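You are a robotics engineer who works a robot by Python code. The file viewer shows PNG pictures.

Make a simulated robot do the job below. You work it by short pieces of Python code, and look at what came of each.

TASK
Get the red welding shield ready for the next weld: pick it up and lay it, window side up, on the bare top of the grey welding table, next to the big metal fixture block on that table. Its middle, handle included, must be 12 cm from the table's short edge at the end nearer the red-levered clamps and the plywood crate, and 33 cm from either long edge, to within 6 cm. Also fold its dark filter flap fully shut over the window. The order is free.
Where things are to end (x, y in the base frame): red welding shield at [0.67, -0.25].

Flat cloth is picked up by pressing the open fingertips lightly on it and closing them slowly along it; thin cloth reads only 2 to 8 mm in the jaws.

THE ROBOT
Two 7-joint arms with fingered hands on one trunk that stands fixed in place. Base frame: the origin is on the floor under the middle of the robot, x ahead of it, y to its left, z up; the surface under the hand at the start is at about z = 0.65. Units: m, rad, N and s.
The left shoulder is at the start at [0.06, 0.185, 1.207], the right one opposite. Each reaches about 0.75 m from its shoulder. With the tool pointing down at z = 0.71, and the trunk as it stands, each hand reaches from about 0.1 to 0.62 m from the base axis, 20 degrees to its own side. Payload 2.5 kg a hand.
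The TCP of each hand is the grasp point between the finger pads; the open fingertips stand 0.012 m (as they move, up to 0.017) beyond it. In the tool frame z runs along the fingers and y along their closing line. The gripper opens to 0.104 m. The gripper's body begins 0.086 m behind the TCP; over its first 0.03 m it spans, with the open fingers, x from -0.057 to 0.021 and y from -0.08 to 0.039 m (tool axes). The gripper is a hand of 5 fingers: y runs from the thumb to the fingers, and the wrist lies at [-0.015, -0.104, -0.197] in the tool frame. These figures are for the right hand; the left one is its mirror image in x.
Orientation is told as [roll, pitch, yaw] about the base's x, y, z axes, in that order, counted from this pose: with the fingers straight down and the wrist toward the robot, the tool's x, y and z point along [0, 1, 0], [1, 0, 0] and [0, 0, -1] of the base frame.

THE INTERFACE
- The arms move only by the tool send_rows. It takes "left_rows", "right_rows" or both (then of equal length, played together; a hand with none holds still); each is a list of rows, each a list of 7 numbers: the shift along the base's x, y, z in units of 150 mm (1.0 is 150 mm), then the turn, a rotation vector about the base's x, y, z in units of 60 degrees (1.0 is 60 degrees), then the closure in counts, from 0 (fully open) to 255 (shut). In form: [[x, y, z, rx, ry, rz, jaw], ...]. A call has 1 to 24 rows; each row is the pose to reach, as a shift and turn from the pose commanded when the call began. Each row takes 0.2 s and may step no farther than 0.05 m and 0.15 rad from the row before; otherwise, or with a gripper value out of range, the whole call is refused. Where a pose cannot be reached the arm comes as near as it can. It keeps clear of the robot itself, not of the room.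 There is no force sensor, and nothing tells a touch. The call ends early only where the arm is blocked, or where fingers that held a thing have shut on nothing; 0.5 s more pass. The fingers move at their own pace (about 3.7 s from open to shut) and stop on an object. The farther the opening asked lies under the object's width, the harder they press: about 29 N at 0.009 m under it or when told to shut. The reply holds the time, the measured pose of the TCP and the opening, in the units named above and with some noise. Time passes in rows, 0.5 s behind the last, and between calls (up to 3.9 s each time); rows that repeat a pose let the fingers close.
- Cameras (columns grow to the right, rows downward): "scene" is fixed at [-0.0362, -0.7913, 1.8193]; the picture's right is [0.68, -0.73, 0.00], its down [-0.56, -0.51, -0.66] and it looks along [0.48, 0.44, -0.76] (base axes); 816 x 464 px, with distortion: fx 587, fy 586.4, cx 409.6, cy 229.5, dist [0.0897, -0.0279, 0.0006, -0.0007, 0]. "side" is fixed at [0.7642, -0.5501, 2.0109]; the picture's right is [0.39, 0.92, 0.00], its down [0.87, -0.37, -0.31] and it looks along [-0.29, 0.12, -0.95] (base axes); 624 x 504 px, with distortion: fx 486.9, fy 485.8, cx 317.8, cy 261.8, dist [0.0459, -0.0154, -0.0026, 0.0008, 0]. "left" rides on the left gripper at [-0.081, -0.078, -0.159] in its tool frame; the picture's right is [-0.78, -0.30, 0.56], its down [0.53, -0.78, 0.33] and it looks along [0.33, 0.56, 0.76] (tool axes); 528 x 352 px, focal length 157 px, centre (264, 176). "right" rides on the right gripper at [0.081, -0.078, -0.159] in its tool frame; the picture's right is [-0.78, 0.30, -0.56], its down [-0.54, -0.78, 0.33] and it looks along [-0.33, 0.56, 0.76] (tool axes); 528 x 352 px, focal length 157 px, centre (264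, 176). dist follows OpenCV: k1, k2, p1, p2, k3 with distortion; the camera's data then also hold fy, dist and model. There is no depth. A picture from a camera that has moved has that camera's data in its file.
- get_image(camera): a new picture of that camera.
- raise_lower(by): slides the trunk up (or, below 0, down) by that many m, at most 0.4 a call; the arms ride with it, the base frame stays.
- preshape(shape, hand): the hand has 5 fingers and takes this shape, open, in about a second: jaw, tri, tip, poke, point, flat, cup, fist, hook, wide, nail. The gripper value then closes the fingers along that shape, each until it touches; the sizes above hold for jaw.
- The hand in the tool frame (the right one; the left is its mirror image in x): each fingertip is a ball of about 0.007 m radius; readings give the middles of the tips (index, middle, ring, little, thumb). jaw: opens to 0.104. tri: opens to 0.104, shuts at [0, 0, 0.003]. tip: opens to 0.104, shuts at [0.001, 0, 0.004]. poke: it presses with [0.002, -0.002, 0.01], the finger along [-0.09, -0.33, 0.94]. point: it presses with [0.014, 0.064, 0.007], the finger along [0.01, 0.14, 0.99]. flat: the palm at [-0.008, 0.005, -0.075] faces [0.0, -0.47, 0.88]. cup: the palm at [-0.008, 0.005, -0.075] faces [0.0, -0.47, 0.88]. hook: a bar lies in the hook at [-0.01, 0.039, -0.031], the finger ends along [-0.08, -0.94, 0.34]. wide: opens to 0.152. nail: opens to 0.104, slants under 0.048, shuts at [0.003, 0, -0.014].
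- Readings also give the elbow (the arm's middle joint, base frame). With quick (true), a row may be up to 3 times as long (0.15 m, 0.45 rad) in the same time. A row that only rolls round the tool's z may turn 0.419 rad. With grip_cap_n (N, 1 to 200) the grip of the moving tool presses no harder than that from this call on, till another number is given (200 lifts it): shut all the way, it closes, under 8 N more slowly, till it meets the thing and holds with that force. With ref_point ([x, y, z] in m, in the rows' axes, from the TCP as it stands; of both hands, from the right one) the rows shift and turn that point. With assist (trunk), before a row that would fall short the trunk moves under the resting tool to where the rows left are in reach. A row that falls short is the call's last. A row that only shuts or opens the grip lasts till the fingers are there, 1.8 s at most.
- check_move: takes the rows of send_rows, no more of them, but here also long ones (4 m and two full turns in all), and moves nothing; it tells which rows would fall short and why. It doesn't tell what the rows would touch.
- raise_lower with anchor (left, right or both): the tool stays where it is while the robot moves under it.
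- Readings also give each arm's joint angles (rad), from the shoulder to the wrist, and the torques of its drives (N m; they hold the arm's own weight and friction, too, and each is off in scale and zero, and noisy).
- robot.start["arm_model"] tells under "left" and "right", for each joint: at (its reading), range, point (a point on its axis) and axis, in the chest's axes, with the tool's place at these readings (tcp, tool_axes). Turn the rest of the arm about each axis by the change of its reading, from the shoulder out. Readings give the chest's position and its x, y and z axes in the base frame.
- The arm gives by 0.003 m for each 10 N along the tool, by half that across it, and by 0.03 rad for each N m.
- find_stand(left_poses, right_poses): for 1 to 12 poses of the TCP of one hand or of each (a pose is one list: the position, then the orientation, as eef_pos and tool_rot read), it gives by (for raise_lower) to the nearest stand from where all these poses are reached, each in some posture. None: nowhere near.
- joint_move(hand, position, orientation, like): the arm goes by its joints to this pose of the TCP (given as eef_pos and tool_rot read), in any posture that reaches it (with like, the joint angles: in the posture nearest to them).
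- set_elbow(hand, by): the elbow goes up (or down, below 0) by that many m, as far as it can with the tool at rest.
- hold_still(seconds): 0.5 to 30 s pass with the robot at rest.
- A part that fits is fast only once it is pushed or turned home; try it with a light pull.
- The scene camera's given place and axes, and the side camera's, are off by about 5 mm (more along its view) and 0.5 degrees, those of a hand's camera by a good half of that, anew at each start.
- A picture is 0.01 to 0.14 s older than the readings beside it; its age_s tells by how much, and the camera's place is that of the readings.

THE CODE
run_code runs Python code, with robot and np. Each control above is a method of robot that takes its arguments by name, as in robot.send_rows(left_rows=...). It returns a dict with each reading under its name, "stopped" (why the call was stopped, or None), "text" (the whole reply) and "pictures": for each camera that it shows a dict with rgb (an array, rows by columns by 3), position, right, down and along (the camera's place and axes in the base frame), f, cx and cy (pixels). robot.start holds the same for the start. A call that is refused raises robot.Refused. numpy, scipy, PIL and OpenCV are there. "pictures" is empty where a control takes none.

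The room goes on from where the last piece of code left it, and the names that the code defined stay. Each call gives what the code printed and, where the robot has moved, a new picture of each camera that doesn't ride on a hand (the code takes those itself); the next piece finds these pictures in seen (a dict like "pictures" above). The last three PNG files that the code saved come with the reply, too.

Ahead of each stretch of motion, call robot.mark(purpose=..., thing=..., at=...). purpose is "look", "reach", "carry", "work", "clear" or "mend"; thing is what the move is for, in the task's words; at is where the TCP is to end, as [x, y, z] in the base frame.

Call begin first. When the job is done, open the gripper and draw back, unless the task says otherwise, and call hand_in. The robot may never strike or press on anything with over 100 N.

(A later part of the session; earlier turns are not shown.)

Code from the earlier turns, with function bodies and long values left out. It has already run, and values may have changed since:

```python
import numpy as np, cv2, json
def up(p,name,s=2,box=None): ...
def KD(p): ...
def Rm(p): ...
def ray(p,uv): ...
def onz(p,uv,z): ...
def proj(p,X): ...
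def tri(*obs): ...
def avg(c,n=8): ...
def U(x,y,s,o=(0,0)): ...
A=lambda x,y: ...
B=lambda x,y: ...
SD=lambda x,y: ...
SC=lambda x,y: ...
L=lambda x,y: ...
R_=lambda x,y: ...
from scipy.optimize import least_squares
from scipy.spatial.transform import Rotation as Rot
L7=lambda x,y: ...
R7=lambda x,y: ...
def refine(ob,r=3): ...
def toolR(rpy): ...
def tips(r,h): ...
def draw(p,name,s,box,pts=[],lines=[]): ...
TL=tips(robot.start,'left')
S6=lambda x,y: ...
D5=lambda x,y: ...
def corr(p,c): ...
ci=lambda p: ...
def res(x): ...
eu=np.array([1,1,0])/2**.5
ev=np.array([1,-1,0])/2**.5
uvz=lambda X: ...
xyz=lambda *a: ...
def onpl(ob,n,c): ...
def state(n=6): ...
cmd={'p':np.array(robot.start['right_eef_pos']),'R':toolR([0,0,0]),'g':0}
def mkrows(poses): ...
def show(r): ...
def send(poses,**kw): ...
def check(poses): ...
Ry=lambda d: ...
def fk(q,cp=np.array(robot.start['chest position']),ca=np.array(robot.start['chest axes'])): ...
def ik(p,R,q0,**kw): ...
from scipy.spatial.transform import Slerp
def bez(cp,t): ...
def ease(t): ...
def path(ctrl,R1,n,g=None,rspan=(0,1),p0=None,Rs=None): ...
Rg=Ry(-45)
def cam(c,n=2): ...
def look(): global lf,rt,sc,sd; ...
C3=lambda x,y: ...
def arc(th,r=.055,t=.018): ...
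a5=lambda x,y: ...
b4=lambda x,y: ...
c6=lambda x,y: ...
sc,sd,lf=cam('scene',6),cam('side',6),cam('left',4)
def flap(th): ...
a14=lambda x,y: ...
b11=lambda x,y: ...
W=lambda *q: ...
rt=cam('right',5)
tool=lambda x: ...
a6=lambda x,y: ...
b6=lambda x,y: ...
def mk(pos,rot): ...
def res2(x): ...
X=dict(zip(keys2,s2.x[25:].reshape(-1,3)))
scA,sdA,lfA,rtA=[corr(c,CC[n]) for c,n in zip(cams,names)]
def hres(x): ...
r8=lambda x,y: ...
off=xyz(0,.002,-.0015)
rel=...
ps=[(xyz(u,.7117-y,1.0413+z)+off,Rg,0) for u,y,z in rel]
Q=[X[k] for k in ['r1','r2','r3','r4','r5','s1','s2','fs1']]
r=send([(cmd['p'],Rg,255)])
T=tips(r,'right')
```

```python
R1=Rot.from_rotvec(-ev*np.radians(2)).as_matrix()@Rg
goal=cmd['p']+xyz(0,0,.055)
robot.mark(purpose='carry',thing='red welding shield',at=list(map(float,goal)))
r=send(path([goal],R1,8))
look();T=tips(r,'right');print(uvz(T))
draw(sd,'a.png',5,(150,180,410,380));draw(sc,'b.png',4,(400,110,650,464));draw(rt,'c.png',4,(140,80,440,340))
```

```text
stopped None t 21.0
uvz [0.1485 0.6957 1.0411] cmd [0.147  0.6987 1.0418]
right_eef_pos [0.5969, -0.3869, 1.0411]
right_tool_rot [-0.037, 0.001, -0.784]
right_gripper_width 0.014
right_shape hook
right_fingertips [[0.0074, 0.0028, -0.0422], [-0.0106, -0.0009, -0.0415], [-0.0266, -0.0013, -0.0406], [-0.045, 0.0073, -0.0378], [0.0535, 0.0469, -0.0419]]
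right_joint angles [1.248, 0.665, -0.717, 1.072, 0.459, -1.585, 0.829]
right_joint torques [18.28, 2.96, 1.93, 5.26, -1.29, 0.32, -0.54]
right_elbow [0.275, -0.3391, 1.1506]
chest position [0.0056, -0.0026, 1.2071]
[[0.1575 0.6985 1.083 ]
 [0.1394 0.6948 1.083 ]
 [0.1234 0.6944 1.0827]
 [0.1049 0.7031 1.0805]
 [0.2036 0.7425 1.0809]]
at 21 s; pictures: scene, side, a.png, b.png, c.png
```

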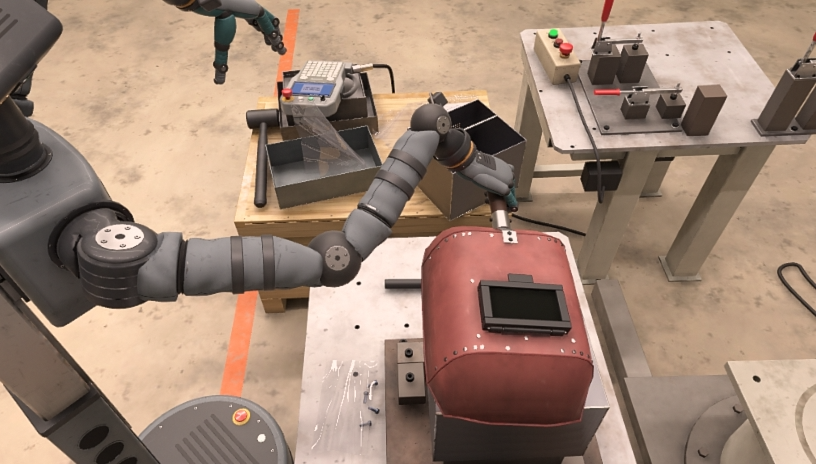

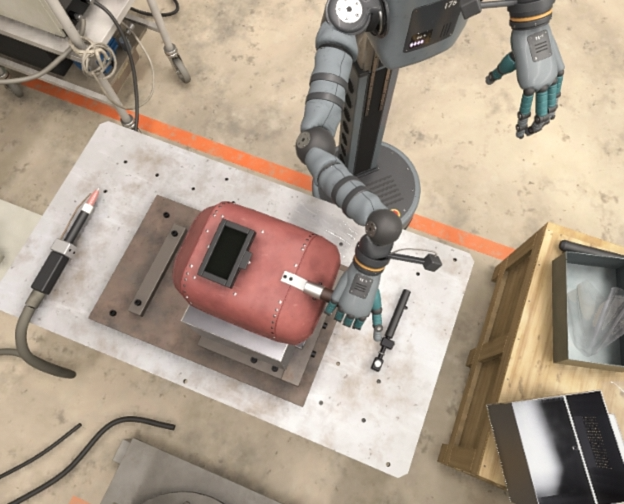

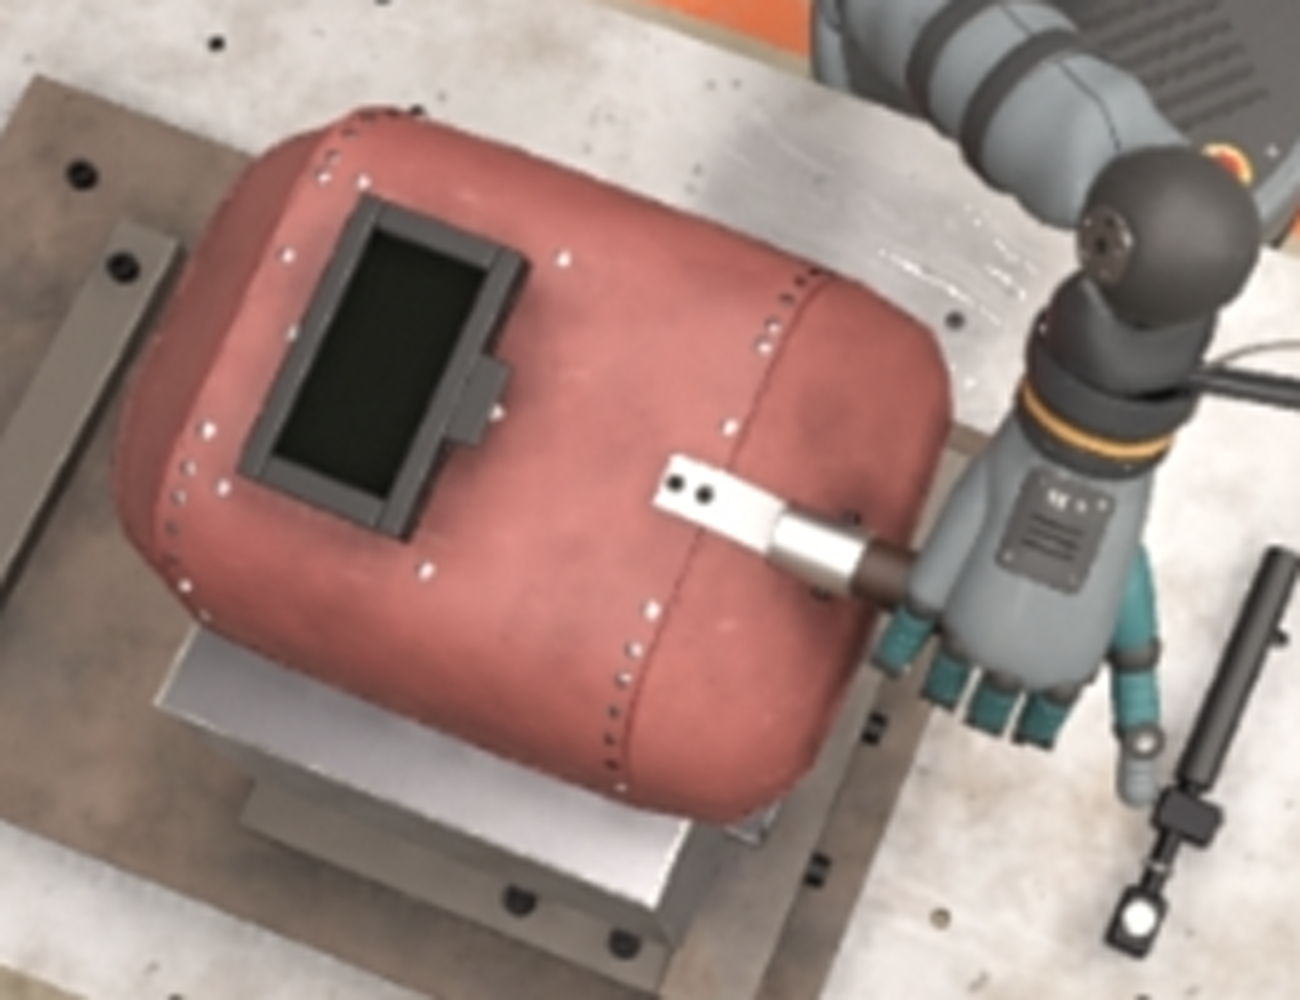

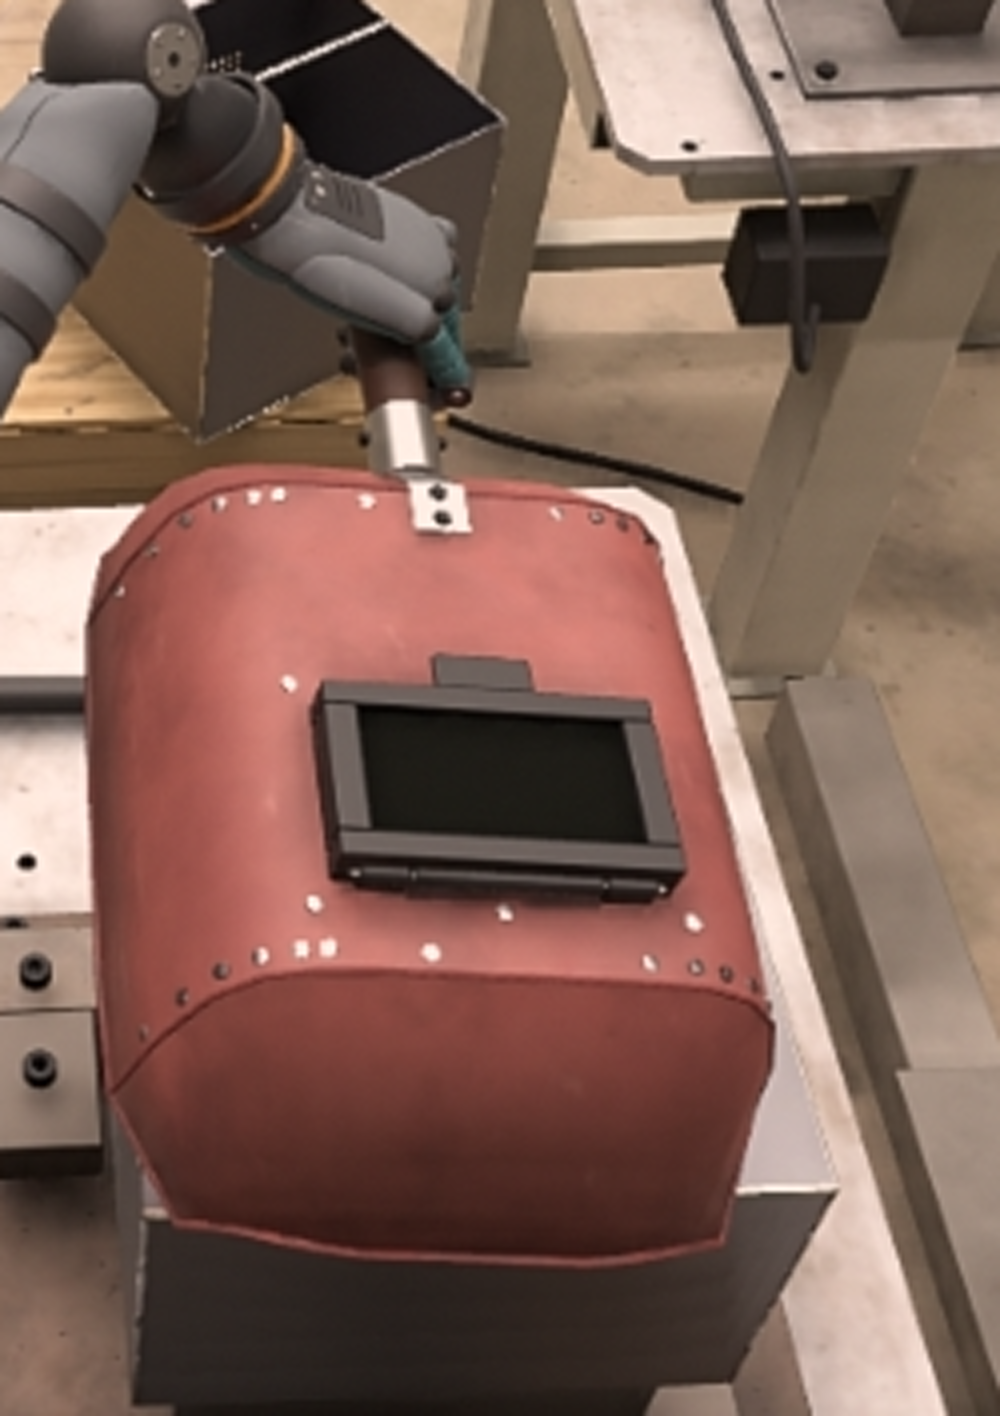

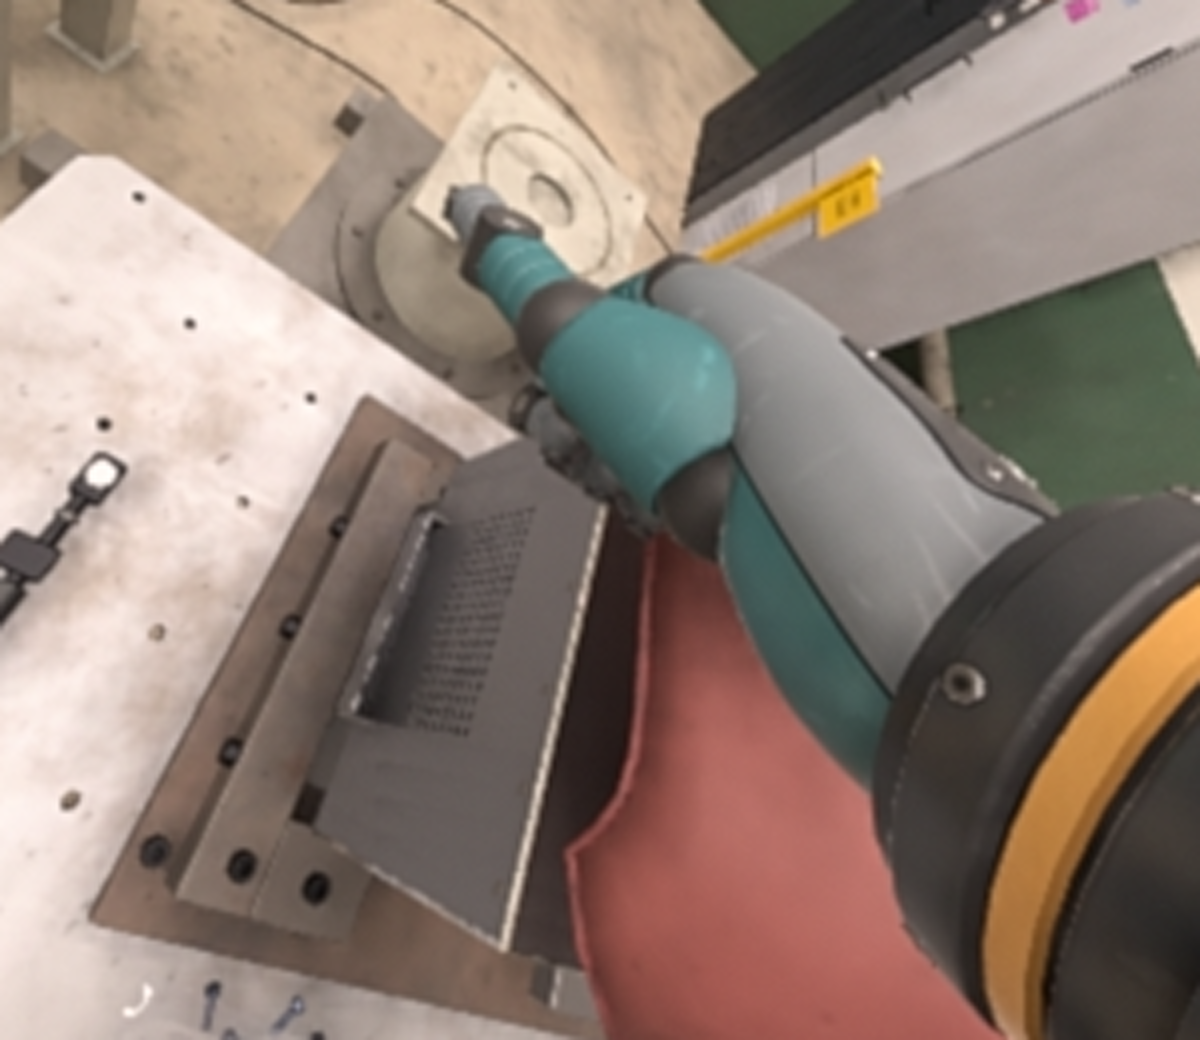

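```python
O=xyz(-.038,.712,.964)
def fitpose(obs,x0=None):
    def f(x):
        R=Rot.from_rotvec(x[3:]).as_matrix()
        return np.concatenate([proj(p_,x[:3]+R@(X[k]-O))[0]-uv for k,(p_,uv) in obs])
    s=least_squares(f,np.r_[O,0,0,0] if x0 is None else x0);R=Rot.from_rotvec(s.x[3:]).as_matrix()
    print('mid',uvz(s.x[:3]),s.x[:3],'axis',uvz(R@eu),'side',uvz(R@ev),'rms',np.sqrt(np.mean(s.fun**2)));return s.x[:3],R
a=lambda x,y:(sd,U(x,y,5,(150,180)));b=lambda x,y:(sc,U(x,y,4,(400,110)))
obs=[('s1',a(675,483)),('s2',a(704,494)),('r1',a(562,258)),('r2',a(496,412)),('r3',a(426,569)),('r4',a(362,181)),('r5',a(223,487)),('s1',b(442,517)),('s2',b(438,493)),('r1',b(288,683)),('r4',b(314,903)),('r5',b(692,921)),('fs1',b(364,439))]
ms,Rs=fitpose(obs)
rim0=[onz(sdA,U(*q,6,(160,200)),.964) for q in [(75,610),(145,690),(690,918),(790,937),(880,885),(960,740),(1035,550),(1047,470),(1030,400)]]+[onz(lfA,U(1220,968,7,(310,0)),.964)]+[onz(scA,U(*q,5,(370,180)),.964) for q in [(360,1125),(447,1277),(670,1302),(950,1288),(1120,1252)]]
rim=np.array(rim0)-O;print(uvz(rim));print('rim now',uvz(ms+rim@Rs.T))
pm=np.array(r['right_eef_pos']);Rmeas=toolR(r['right_tool_rot'])
# chin rim from the hand camera, in the shield frame
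for q in [(652,545),(640,700),(632,770),(612,812),(568,852),(577,920),(600,1020)]:
    o,d=ray(rt,U(*q,4,(140,80)));o=Rs.T@(o-ms);d=Rs.T@d
    print(q,[uvz(o+d*(z-o[2])/d[2]) for z in (0,.015)])
for k in ['h5','h6','h7','h8','h4','wr_head']: print(k,(proj(rt,X[k])[0]-[140,80]+.5)*4-.5)
wr=[tri((sdA,U(1481,543,6,(160,200))),(scA,U(77,518,5,(370,180))),(lfA,U(326,1337,7,(310,0))),(rtA,U(438,275,7,(125,120))))[0],tri((sdA,U(1288,1025,6,(160,200))),(lfA,U(433,986,7,(310,0))))[0]];print(uvz(wr))
for q in [(1176,632),(1186,657),(1020,1184),(995,1195)]: print('corner',uvz(onz(sdA,U(*q,2.5),.655)))
draw(sd,'a.png',5,(150,180,410,380),lines=[ms+rim@Rs.T]);draw(lf,'c.png',7,(340,0,528,200),lines=[ms+rim[1:10]@Rs.T])
```

```text
mid [-0.035   0.6911  1.0172] [ 0.4639 -0.5134  1.0172] axis [0.9986 0.0181 0.0507] side [-0.011   0.9904 -0.1376] rms 0.17580940520834765
[[-0.1971  0.0988  0.    ]
 [-0.1601  0.116   0.    ]
 [ 0.0552  0.1185  0.    ]
 [ 0.0907  0.1115  0.    ]
 [ 0.1133  0.0827  0.    ]
 [ 0.1204  0.0236  0.    ]
 [ 0.1199 -0.0527  0.    ]
 [ 0.1129 -0.0831  0.    ]
 [ 0.097  -0.1063  0.    ]
 [ 0.0549 -0.1191  0.    ]
 [-0.1493 -0.1196  0.    ]
 [-0.1962 -0.0981  0.    ]
 [-0.2059 -0.0348  0.    ]
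 [-0.2047  0.0462  0.    ]
 [-0.1958  0.0973  0.    ]]
rim now [[-0.2329  0.7854  0.9937]
 [-0.1962  0.8031  0.9932]
 [ 0.0188  0.8094  1.0037]
 [ 0.0543  0.8032  1.0065]
 [ 0.0772  0.7751  1.0116]
 [ 0.085   0.7167  1.0201]
 [ 0.0852  0.641   1.0306]
 [ 0.0786  0.6108  1.0344]
 [ 0.063   0.5875  1.0368]
 [ 0.0211  0.5741  1.0364]
 [-0.1828  0.5699  1.0261]
 [-0.2298  0.5903  1.0208]
 [-0.2402  0.6529  1.0116]
 [-0.2399  0.7331  1.0005]
 [-0.2316  0.7839  0.9939]]
(652, 545) [array([0.0861, 0.0358, 0.    ]), array([0.1045, 0.0222, 0.015 ])]
(640, 700) [array([ 0.0869, -0.027 ,  0.    ]), array([ 0.1052, -0.0345,  0.015 ])]
(632, 770) [array([ 0.0884, -0.0497,  0.    ]), array([ 0.1066, -0.055 ,  0.015 ])]
(612, 812) [array([ 0.0965, -0.0638,  0.    ]), array([ 0.1139, -0.0678,  0.015 ])]
(568, 852) [array([ 0.1137, -0.0782,  0.    ]), array([ 0.1295, -0.0808,  0.015 ])]
(577, 920) [array([ 0.107 , -0.0922,  0.    ]), array([ 0.1234, -0.0934,  0.015 ])]
(600, 1020) [array([ 0.094 , -0.1105,  0.    ]), array([ 0.1117, -0.1099,  0.015 ])]
h5 [138.3232 195.7718]
h6 [189.3511 323.5652]
h7 [310.7067 398.3101]
h8 [242.2692 502.7022]
h4 [ 69.5111 800.2839]
wr_head [100.9737 473.5284]
[[0.2584 0.5015 0.669 ]
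 [0.2492 0.7468 0.6701]]
corner [0.3959 0.319  0.655 ]
corner [0.4154 0.3446 0.655 ]
corner [0.4144 0.9552 0.655 ]
corner [0.3941 0.9745 0.655 ]
at 21 s; pictures: a.png, c.png
```

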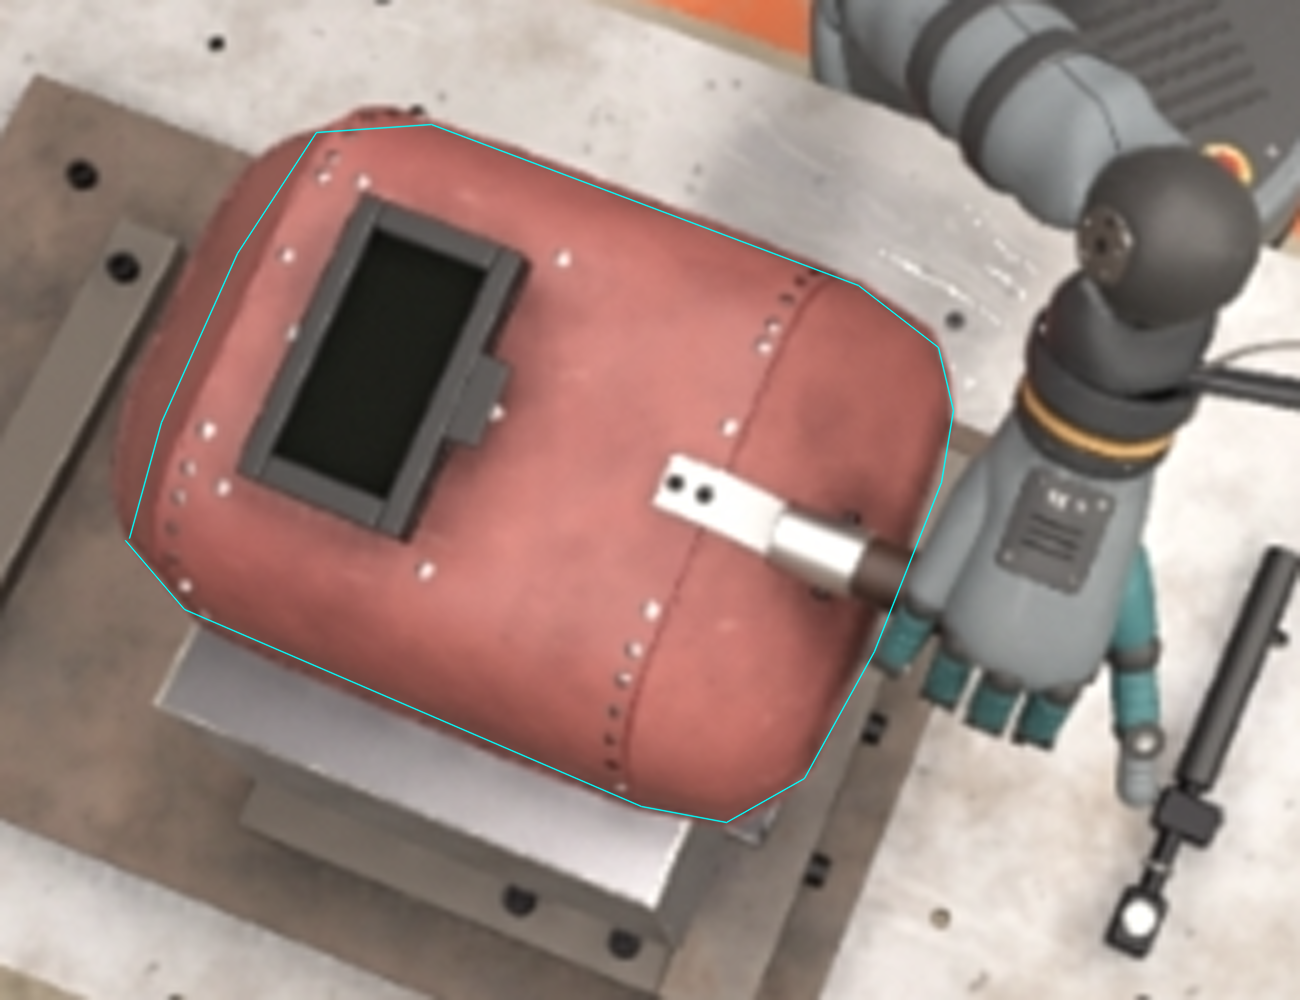

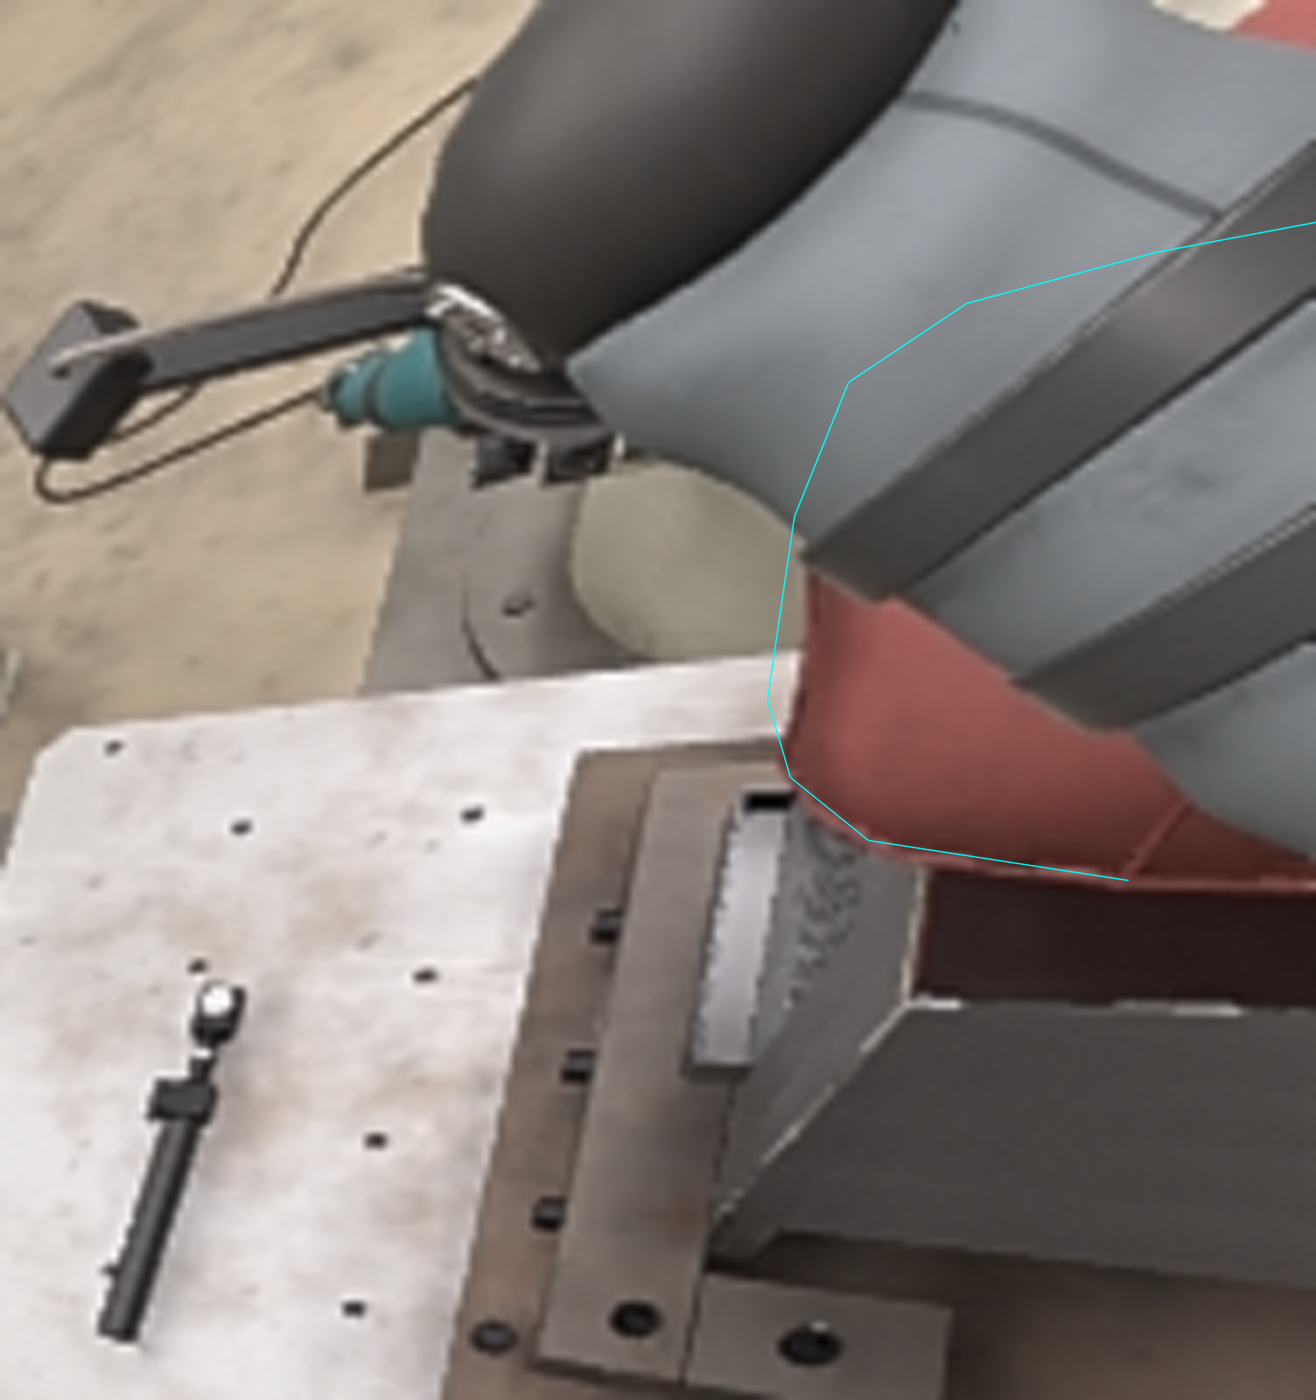

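```python
def setrel(ms,Rs):
    global relp,relR
    relp=Rs.T@(cmd['p']-ms);relR=Rs.T@cmd['R']
setrel(ms,Rs)
Rz=lambda d:Rot.from_euler('z',d,degrees=True).as_matrix()
def hand(m,R,g=255): return (m+R@relp,R@relR,g)
yawF=84;mF=xyz(.288,.609,.655)
pH,RH,_=hand(mF+[0,0,.055],Rz(yawF))
rimd=np.vstack([np.linspace(rim[i],rim[(i+1)%len(rim)],12) for i in range(len(rim))])
ps=[];N=24;rv0=Rot.from_matrix(Rs).as_rotvec()
LP=np.vstack([TL,lf['position'],[.37,-.03,1.35]])
for i in range(1,N+1):
    t=i/N;eh=ease(t/.70);evv=ease((t-.46)/.54);el=ease(t/.35)
    R=Rz(yawF*eh)@Rot.from_rotvec(rv0*(1-el)).as_matrix()
    p_=cmd['p']+(pH-cmd['p'])*[eh,eh,evv];m=p_-R@relp;Rh=R@relR
    w=uvz(m+rimd@R.T);dd=np.linalg.norm(np.maximum(0,np.maximum(w-[.035,.843,.964],[-.2,.581,0]-w)),axis=1).min()
    dl=min(np.linalg.norm(LP-(p_+Rh@q),axis=1).min() for q in [[.085,-.085,-.17],[-.015,-.104,-.197]])
    print(i,uvz(p_),uvz(m),round(yawF*eh),'block',round(dd,3),'minu',round(w[:,0].min(),3),'left',round(dl,3))
    ps.append((p_,Rh,255))
r_=check(ps);r_=check([ps[8],ps[14],ps[-1],hand(mF-[0,0,.012],Rz(yawF))])
```

```text
1 [0.1487 0.6959 1.0418] [-0.0335  0.6913  1.0176] 1 block 0.03 minu -0.239 left 0.268
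2 [0.1534 0.6881 1.0418] [-0.029   0.6918  1.0185] 3 block 0.034 minu -0.236 left 0.255
3 [0.1607 0.6758 1.0418] [-0.0211  0.6924  1.0197] 7 block 0.039 minu -0.23 left 0.235
4 [0.1702 0.6598 1.0418] [-0.0094  0.693   1.0212] 12 block 0.044 minu -0.221 left 0.212
5 [0.1816 0.6408 1.0418] [0.0064 0.6932 1.0228] 18 block 0.05 minu -0.21 left 0.186
6 [0.1943 0.6195 1.0418] [0.0265 0.6925 1.0242] 24 block 0.056 minu -0.193 left 0.162
7 [0.208  0.5965 1.0418] [0.0508 0.6903 1.0254] 32 block 0.06 minu -0.168 left 0.142
8 [0.2224 0.5726 1.0418] [0.0787 0.6861 1.026 ] 39 block 0.062 minu -0.136 left 0.128
9 [0.2368 0.5484 1.0418] [0.1092 0.6797 1.0261] 46 block 0.062 minu -0.097 left 0.119
10 [0.251  0.5246 1.0418] [0.1413 0.6712 1.0261] 54 block 0.062 minu -0.054 left 0.115
11 [0.2646 0.5019 1.0418] [0.1736 0.6608 1.0261] 61 block 0.062 minu -0.008 left 0.115
12 [0.2771 0.4809 1.0369] [0.2046 0.6491 1.0211] 67 block 0.057 minu 0.037 left 0.118
13 [0.2881 0.4625 1.0223] [0.2327 0.637  1.0066] 73 block 0.058 minu 0.075 left 0.122
14 [0.2973 0.4472 0.9999] [0.2564 0.6257 0.9841] 78 block 0.076 minu 0.108 left 0.137
15 [0.3041 0.4358 0.9713] [0.2743 0.6165 0.9556] 81 block 0.099 minu 0.134 left 0.161
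16 [0.3082 0.4289 0.9384] [0.2852 0.6106 0.9226] 83 block 0.114 minu 0.149 left 0.191
17 [0.3093 0.4271 0.9028] [0.288 0.609 0.887] 84 block 0.118 minu 0.153 left 0.225
18 [0.3093 0.4271 0.8662] [0.288  0.609  0.8505] 84 block 0.118 minu 0.153 left 0.259
19 [0.3093 0.4271 0.8306] [0.288  0.609  0.8148] 84 block 0.118 minu 0.153 left 0.29
20 [0.3093 0.4271 0.7975] [0.288  0.609  0.7817] 84 block 0.118 minu 0.153 left 0.32
21 [0.3093 0.4271 0.7687] [0.288 0.609 0.753] 84 block 0.118 minu 0.153 left 0.346
22 [0.3093 0.4271 0.746 ] [0.288  0.609  0.7303] 84 block 0.118 minu 0.153 left 0.367
23 [0.3093 0.4271 0.7311] [0.288  0.609  0.7154] 84 block 0.118 minu 0.153 left 0.381
24 [0.3093 0.4271 0.7257] [0.288 0.609 0.71 ] 84 block 0.118 minu 0.153 left 0.386
every row is in reach
right fingertips at the last pose, as now bent (base frame): [[0.51, -0.074, 0.768], [0.519, -0.089, 0.767], [0.529, -0.103, 0.769], [0.547, -0.112, 0.768], [0.515, -0.011, 0.769]]
every row is in reach
right fingertips at the last pose, as now bent (base frame): [[0.51, -0.074, 0.701], [0.519, -0.089, 0.7], [0.529, -0.103, 0.702], [0.547, -0.112, 0.701], [0.515, -0.011, 0.702]]
at 21 s; pictures: scene, side
```

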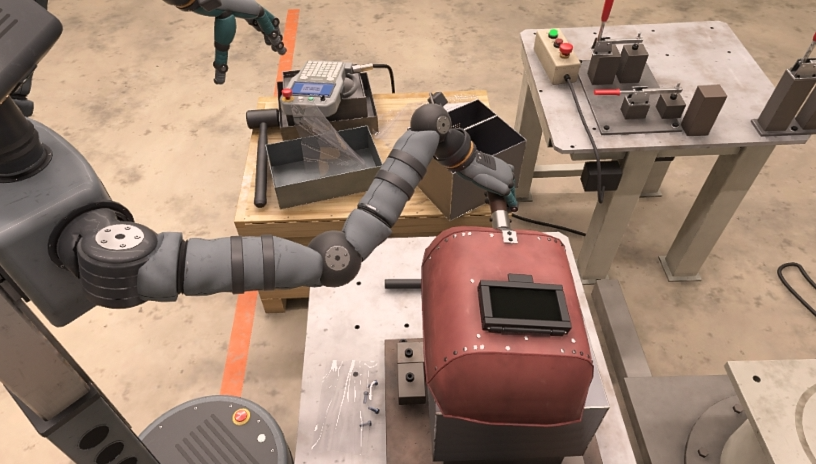

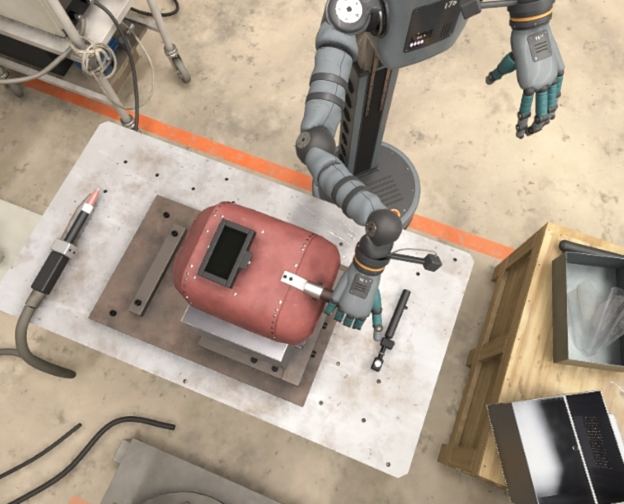

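```python
pH,RH,_=hand(mF+[0,0,.075],Rz(yawF));ps=[]
for i in range(1,N+1):
    t=i/N;eh=ease(t/.72);evv=ease((t-.46)/.54);el=ease(t/.35)
    R=Rz(yawF*eh)@Rot.from_rotvec(rv0*(1-el)).as_matrix()
    ps.append((cmd['p']+(pH-cmd['p'])*[eh,eh,evv],R@relR,255))
robot.mark(purpose='carry',thing='red welding shield',at=list(map(float,hand(mF,Rz(yawF))[0])))
r=send(ps)
look()
def pred():
    R=cmd['R']@relR.T;return cmd['p']-R@relp,R
mp,Rp=pred();KS=['r1','r2','r3','r4','r5','s1','s2','fs1'];Qp=[mp+Rp@(X[k]-O) for k in KS]
draw(sd,'a.png',6,(320,210,490,430),Qp);draw(sc,'b.png',6,(290,160,530,330),Qp);draw(lf,'c.png',8,(300,80,440,240),Qp)
```

```text
stopped None t 26.6
uvz [0.3089 0.4216 0.7451] cmd [0.3093 0.4271 0.7457]
right_eef_pos [0.5166, -0.0797, 0.7451]
right_tool_rot [-0.079, -0.132, 0.695]
right_gripper_width 0.0118
right_shape hook
right_fingertips [[0.0076, 0.0011, -0.0444], [-0.0096, -0.0011, -0.0429], [-0.026, -0.0047, -0.0441], [-0.0446, 0.0041, -0.0389], [0.0535, 0.0469, -0.0419]]
right_joint angles [0.585, 0.468, -0.986, 1.246, 0.735, -0.538, -0.082]
right_joint torques [15.81, 1.81, 3.38, 6.87, -0.85, 1.9, -0.58]
right_elbow [0.2071, -0.2906, 1.0069]
chest position [0.005, -0.0013, 1.2066]
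at 27 s; pictures: scene, side, a.png, b.png, c.png
```

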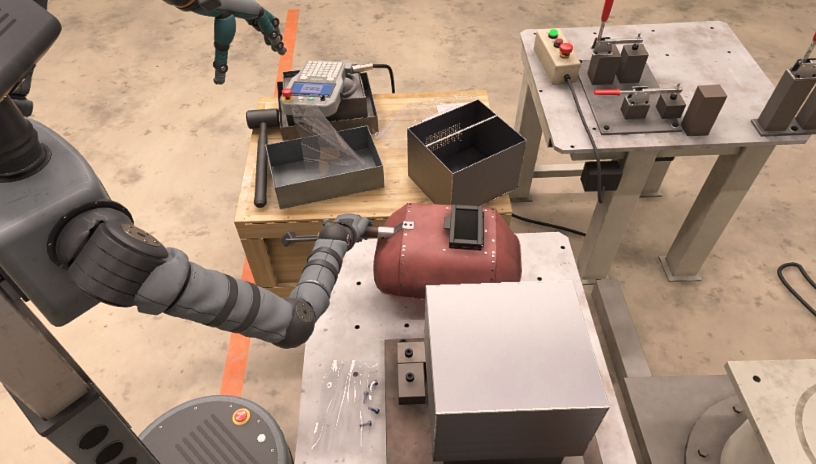

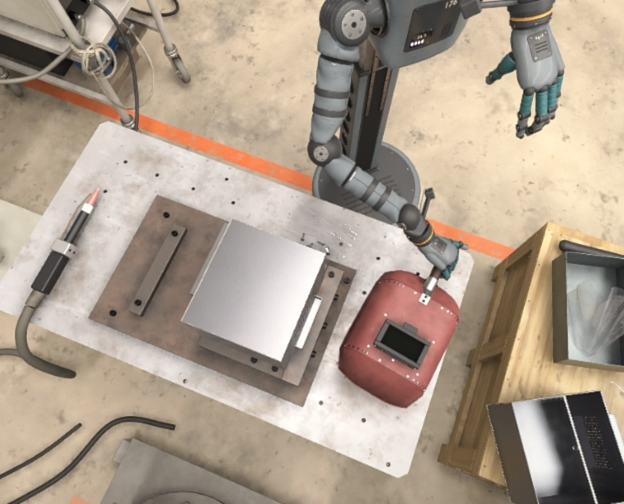

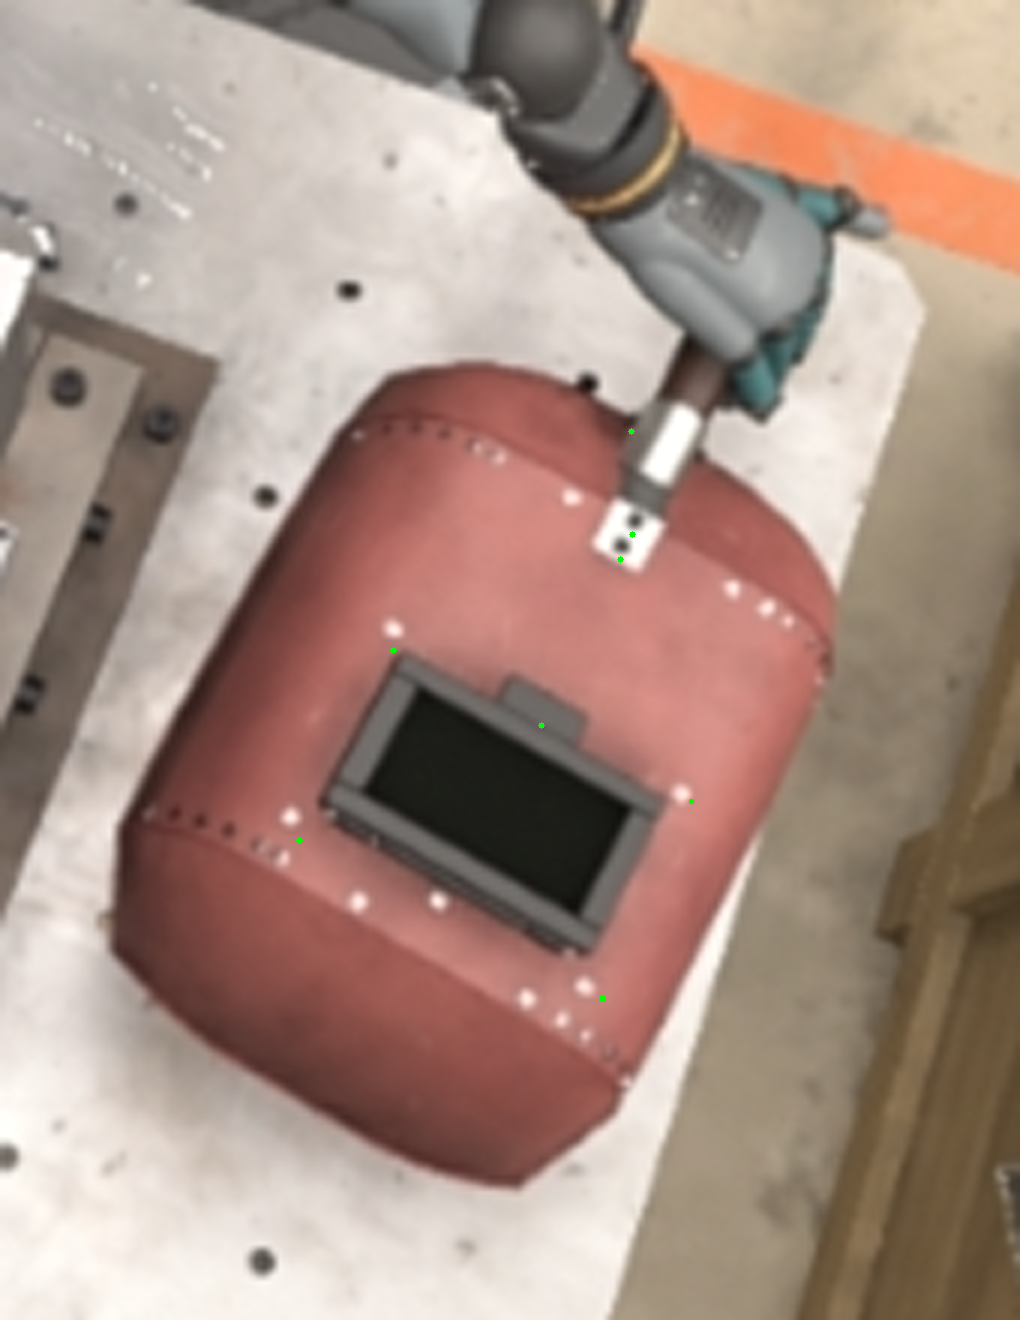

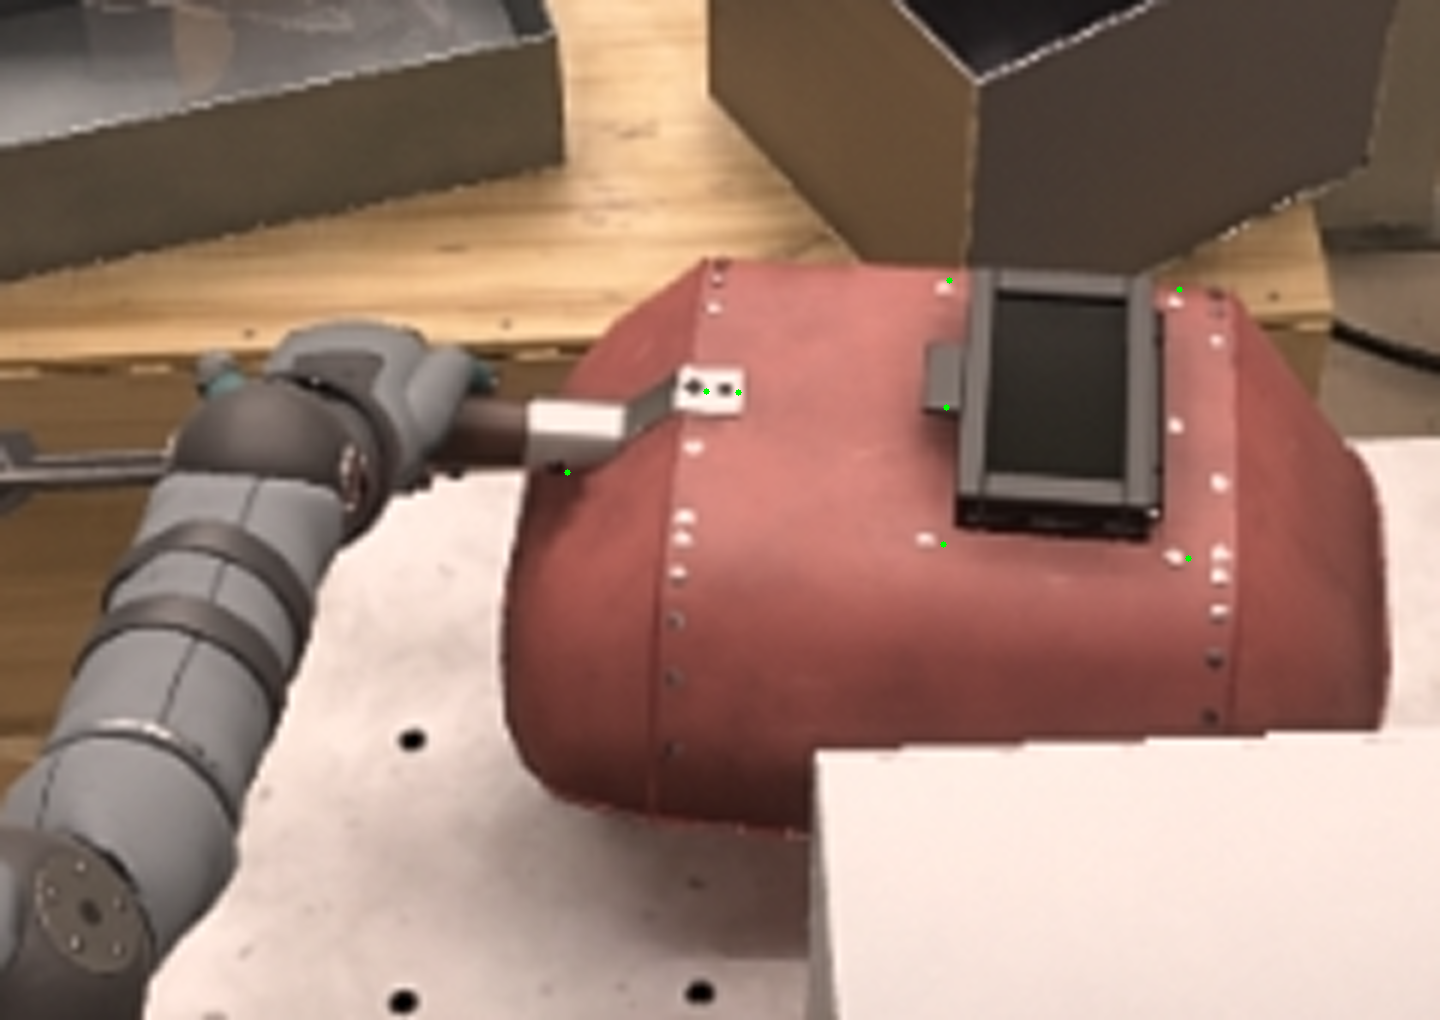

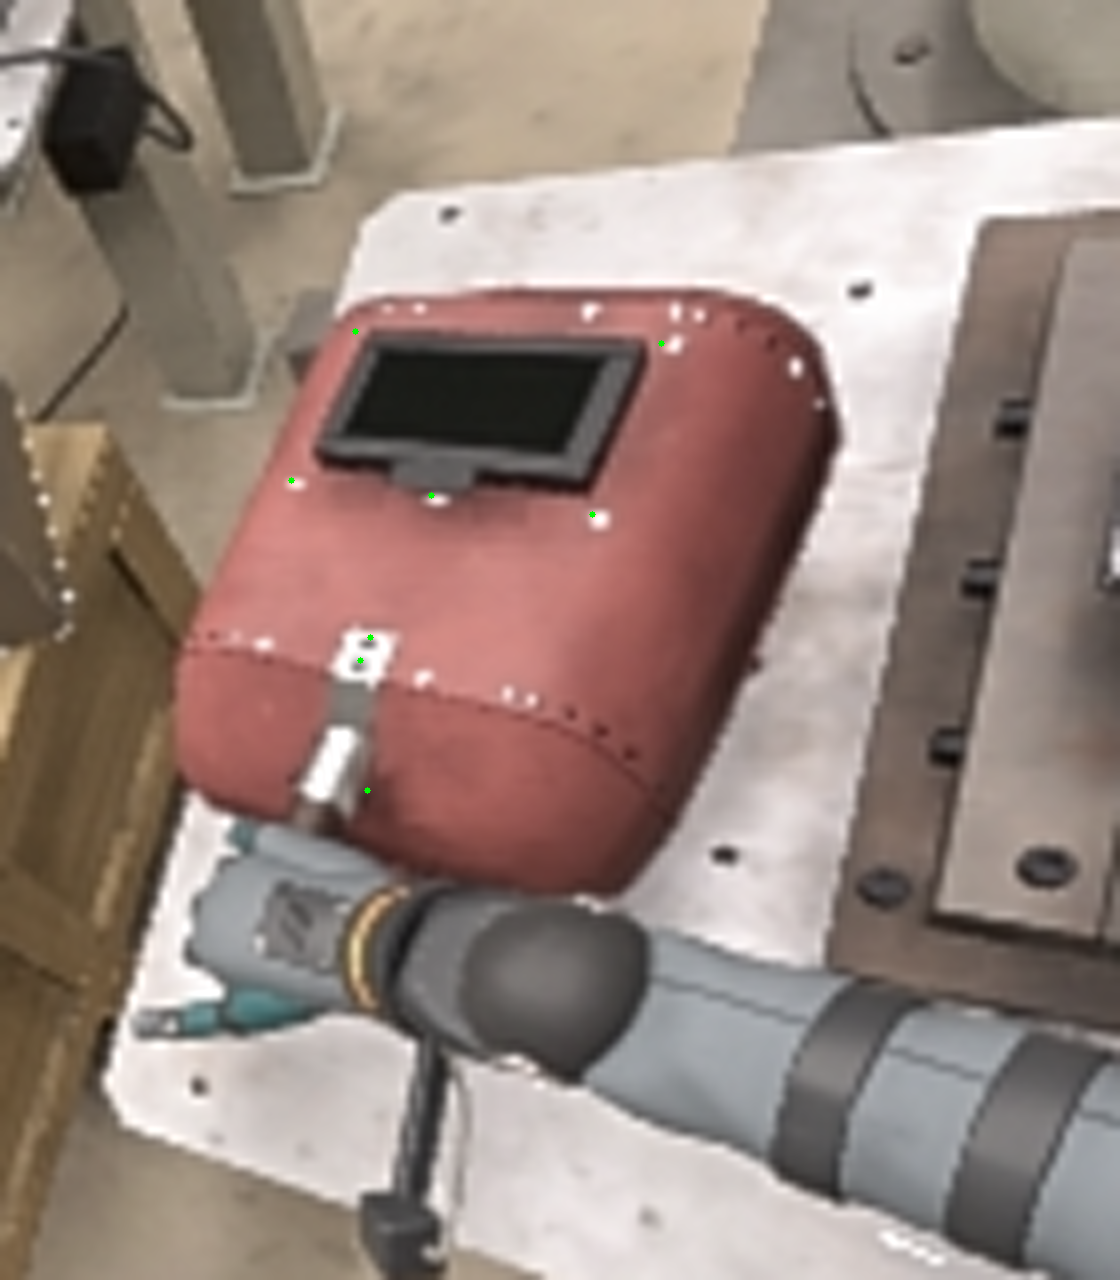

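```python
a=lambda x,y:(sd,U(x,y,6,(320,210)));b=lambda x,y:(sc,U(x,y,6,(290,160)));c=lambda x,y:(lf,U(x,y,8,(300,80)))
obs=[('s1',a(621,545)),('s2',a(635,521)),('r1',a(392,628)),('r3',a(681,793)),('r4',a(290,817)),('r5',a(585,986)),('s1',b(725,388)),('s2',b(693,386)),('r1',b(926,539)),('r3',b(944,287)),('r4',b(1175,556)),('r5',b(1175,300)),('r1',c(599,518)),('r2',c(437,499)),('r4',c(673,344))]
ms,Rs=fitpose(obs,np.r_[mp,Rot.from_matrix(Rp).as_rotvec()])
print('wrench in shield frame',uvz((np.array(wr)-ms)@Rs))
rt=cam('right',4)
draw(rt,'a.png',4,(130,90,440,352),wr+[X['h1'],X['h2'],X['h3']],[mF+rim[2:11]@Rz(yawF).T])
```

```text
mid [0.279  0.6045 0.7346] [ 0.6247 -0.2301  0.7346] axis [ 0.1345 -0.9909 -0.0044] side [ 0.9892  0.1346 -0.0581] rms 0.2051427790089111
wrench in shield frame [[ 0.0995 -0.0304 -0.067 ]
 [-0.1448 -0.0066 -0.0657]]
at 27 s; pictures: a.png
```

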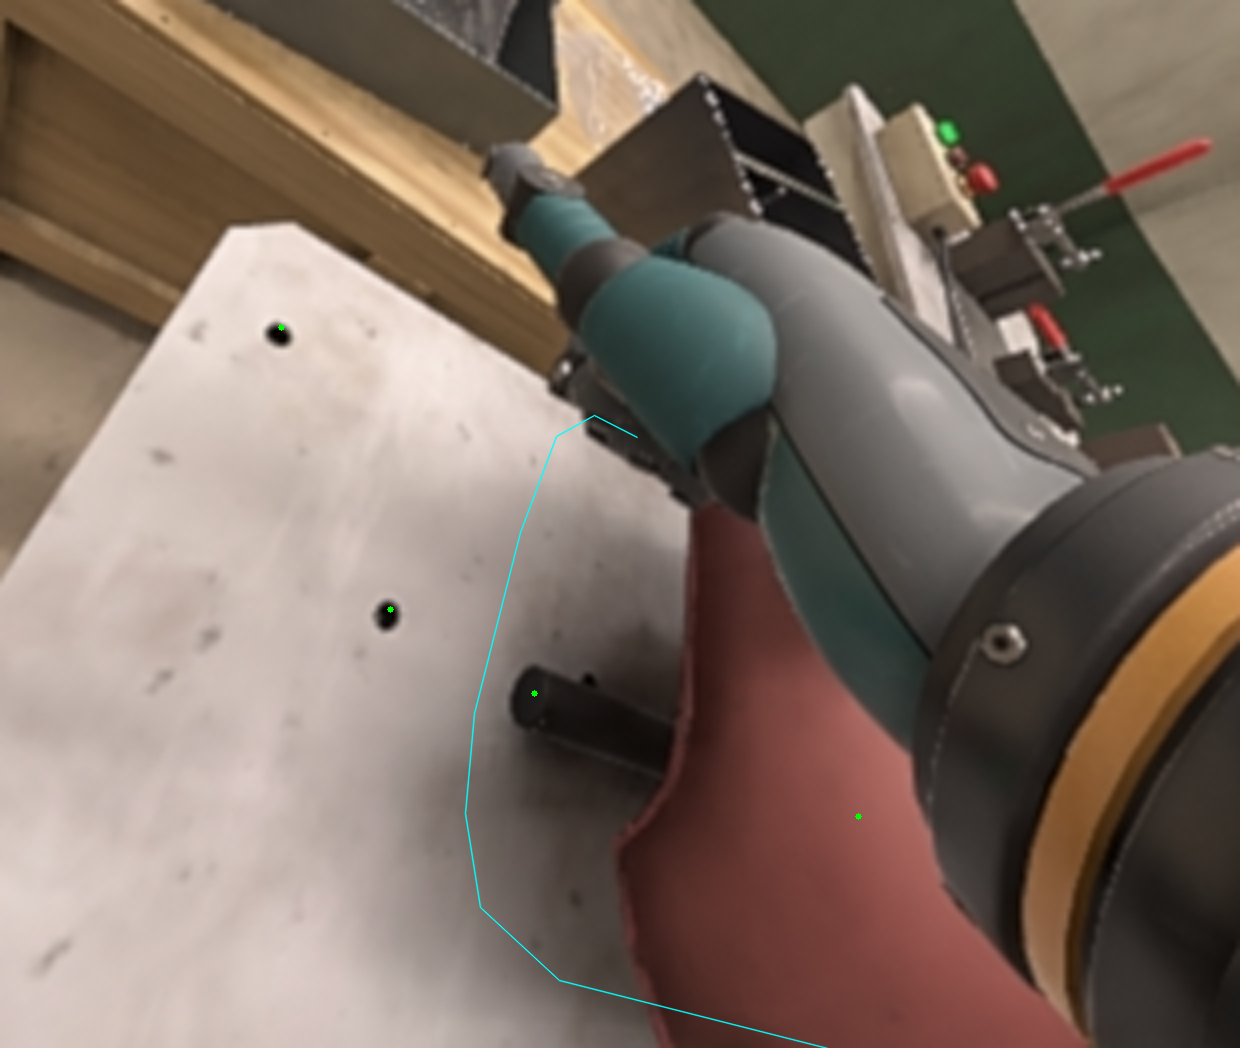

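```python
setrel(ms,Rs)
mF=xyz(.287,.611,.6535);yawF=83.5
pF,RF,_=hand(mF,Rz(yawF));sl=Slerp([0,1],Rot.from_matrix([cmd['R'],RF]));ps=[];n=13
for i in range(1,n+1):
    t=i/n;eh=ease(t/.5);ez_=ease(t**.85)
    ps.append((cmd['p']+(pF-cmd['p'])*[eh,eh,ez_],sl(eh).as_matrix(),255))
robot.mark(purpose='carry',thing='red welding shield',at=list(map(float,pF)))
r=send(ps)
look();mp,Rp=pred();Qp=[mp+Rp@(X[k]-O) for k in KS]
draw(sd,'a.png',6,(320,210,490,430),Qp);draw(sc,'b.png',6,(290,180,530,350),Qp);draw(rt,'c.png',4,(130,90,440,352),wr+[X['h1'],X['h2'],X['h3']])
```

```text
stopped None t 30.3
uvz [0.3126 0.4277 0.6678] cmd [0.3128 0.433  0.6658]
right_eef_pos [0.5235, -0.0814, 0.6678]
right_tool_rot [-0.084, -0.193, 0.716]
right_gripper_width 0.0115
right_shape hook
right_fingertips [[0.007, -0.0002, -0.0438], [-0.01, -0.0024, -0.044], [-0.0263, -0.006, -0.0445], [-0.0439, 0.0031, -0.0402], [0.0535, 0.0469, -0.0419]]
right_joint angles [0.602, 0.26, -1.044, 0.681, 1.641, -0.22, -1.094]
right_joint torques [16.7, 1.17, 1.91, 6.06, -0.33, 1.81, -0.69]
right_elbow [0.219, -0.2362, 0.9947]
chest position [0.0059, -0.0004, 1.2081]
at 30 s; pictures: scene, side, a.png, b.png, c.png
```

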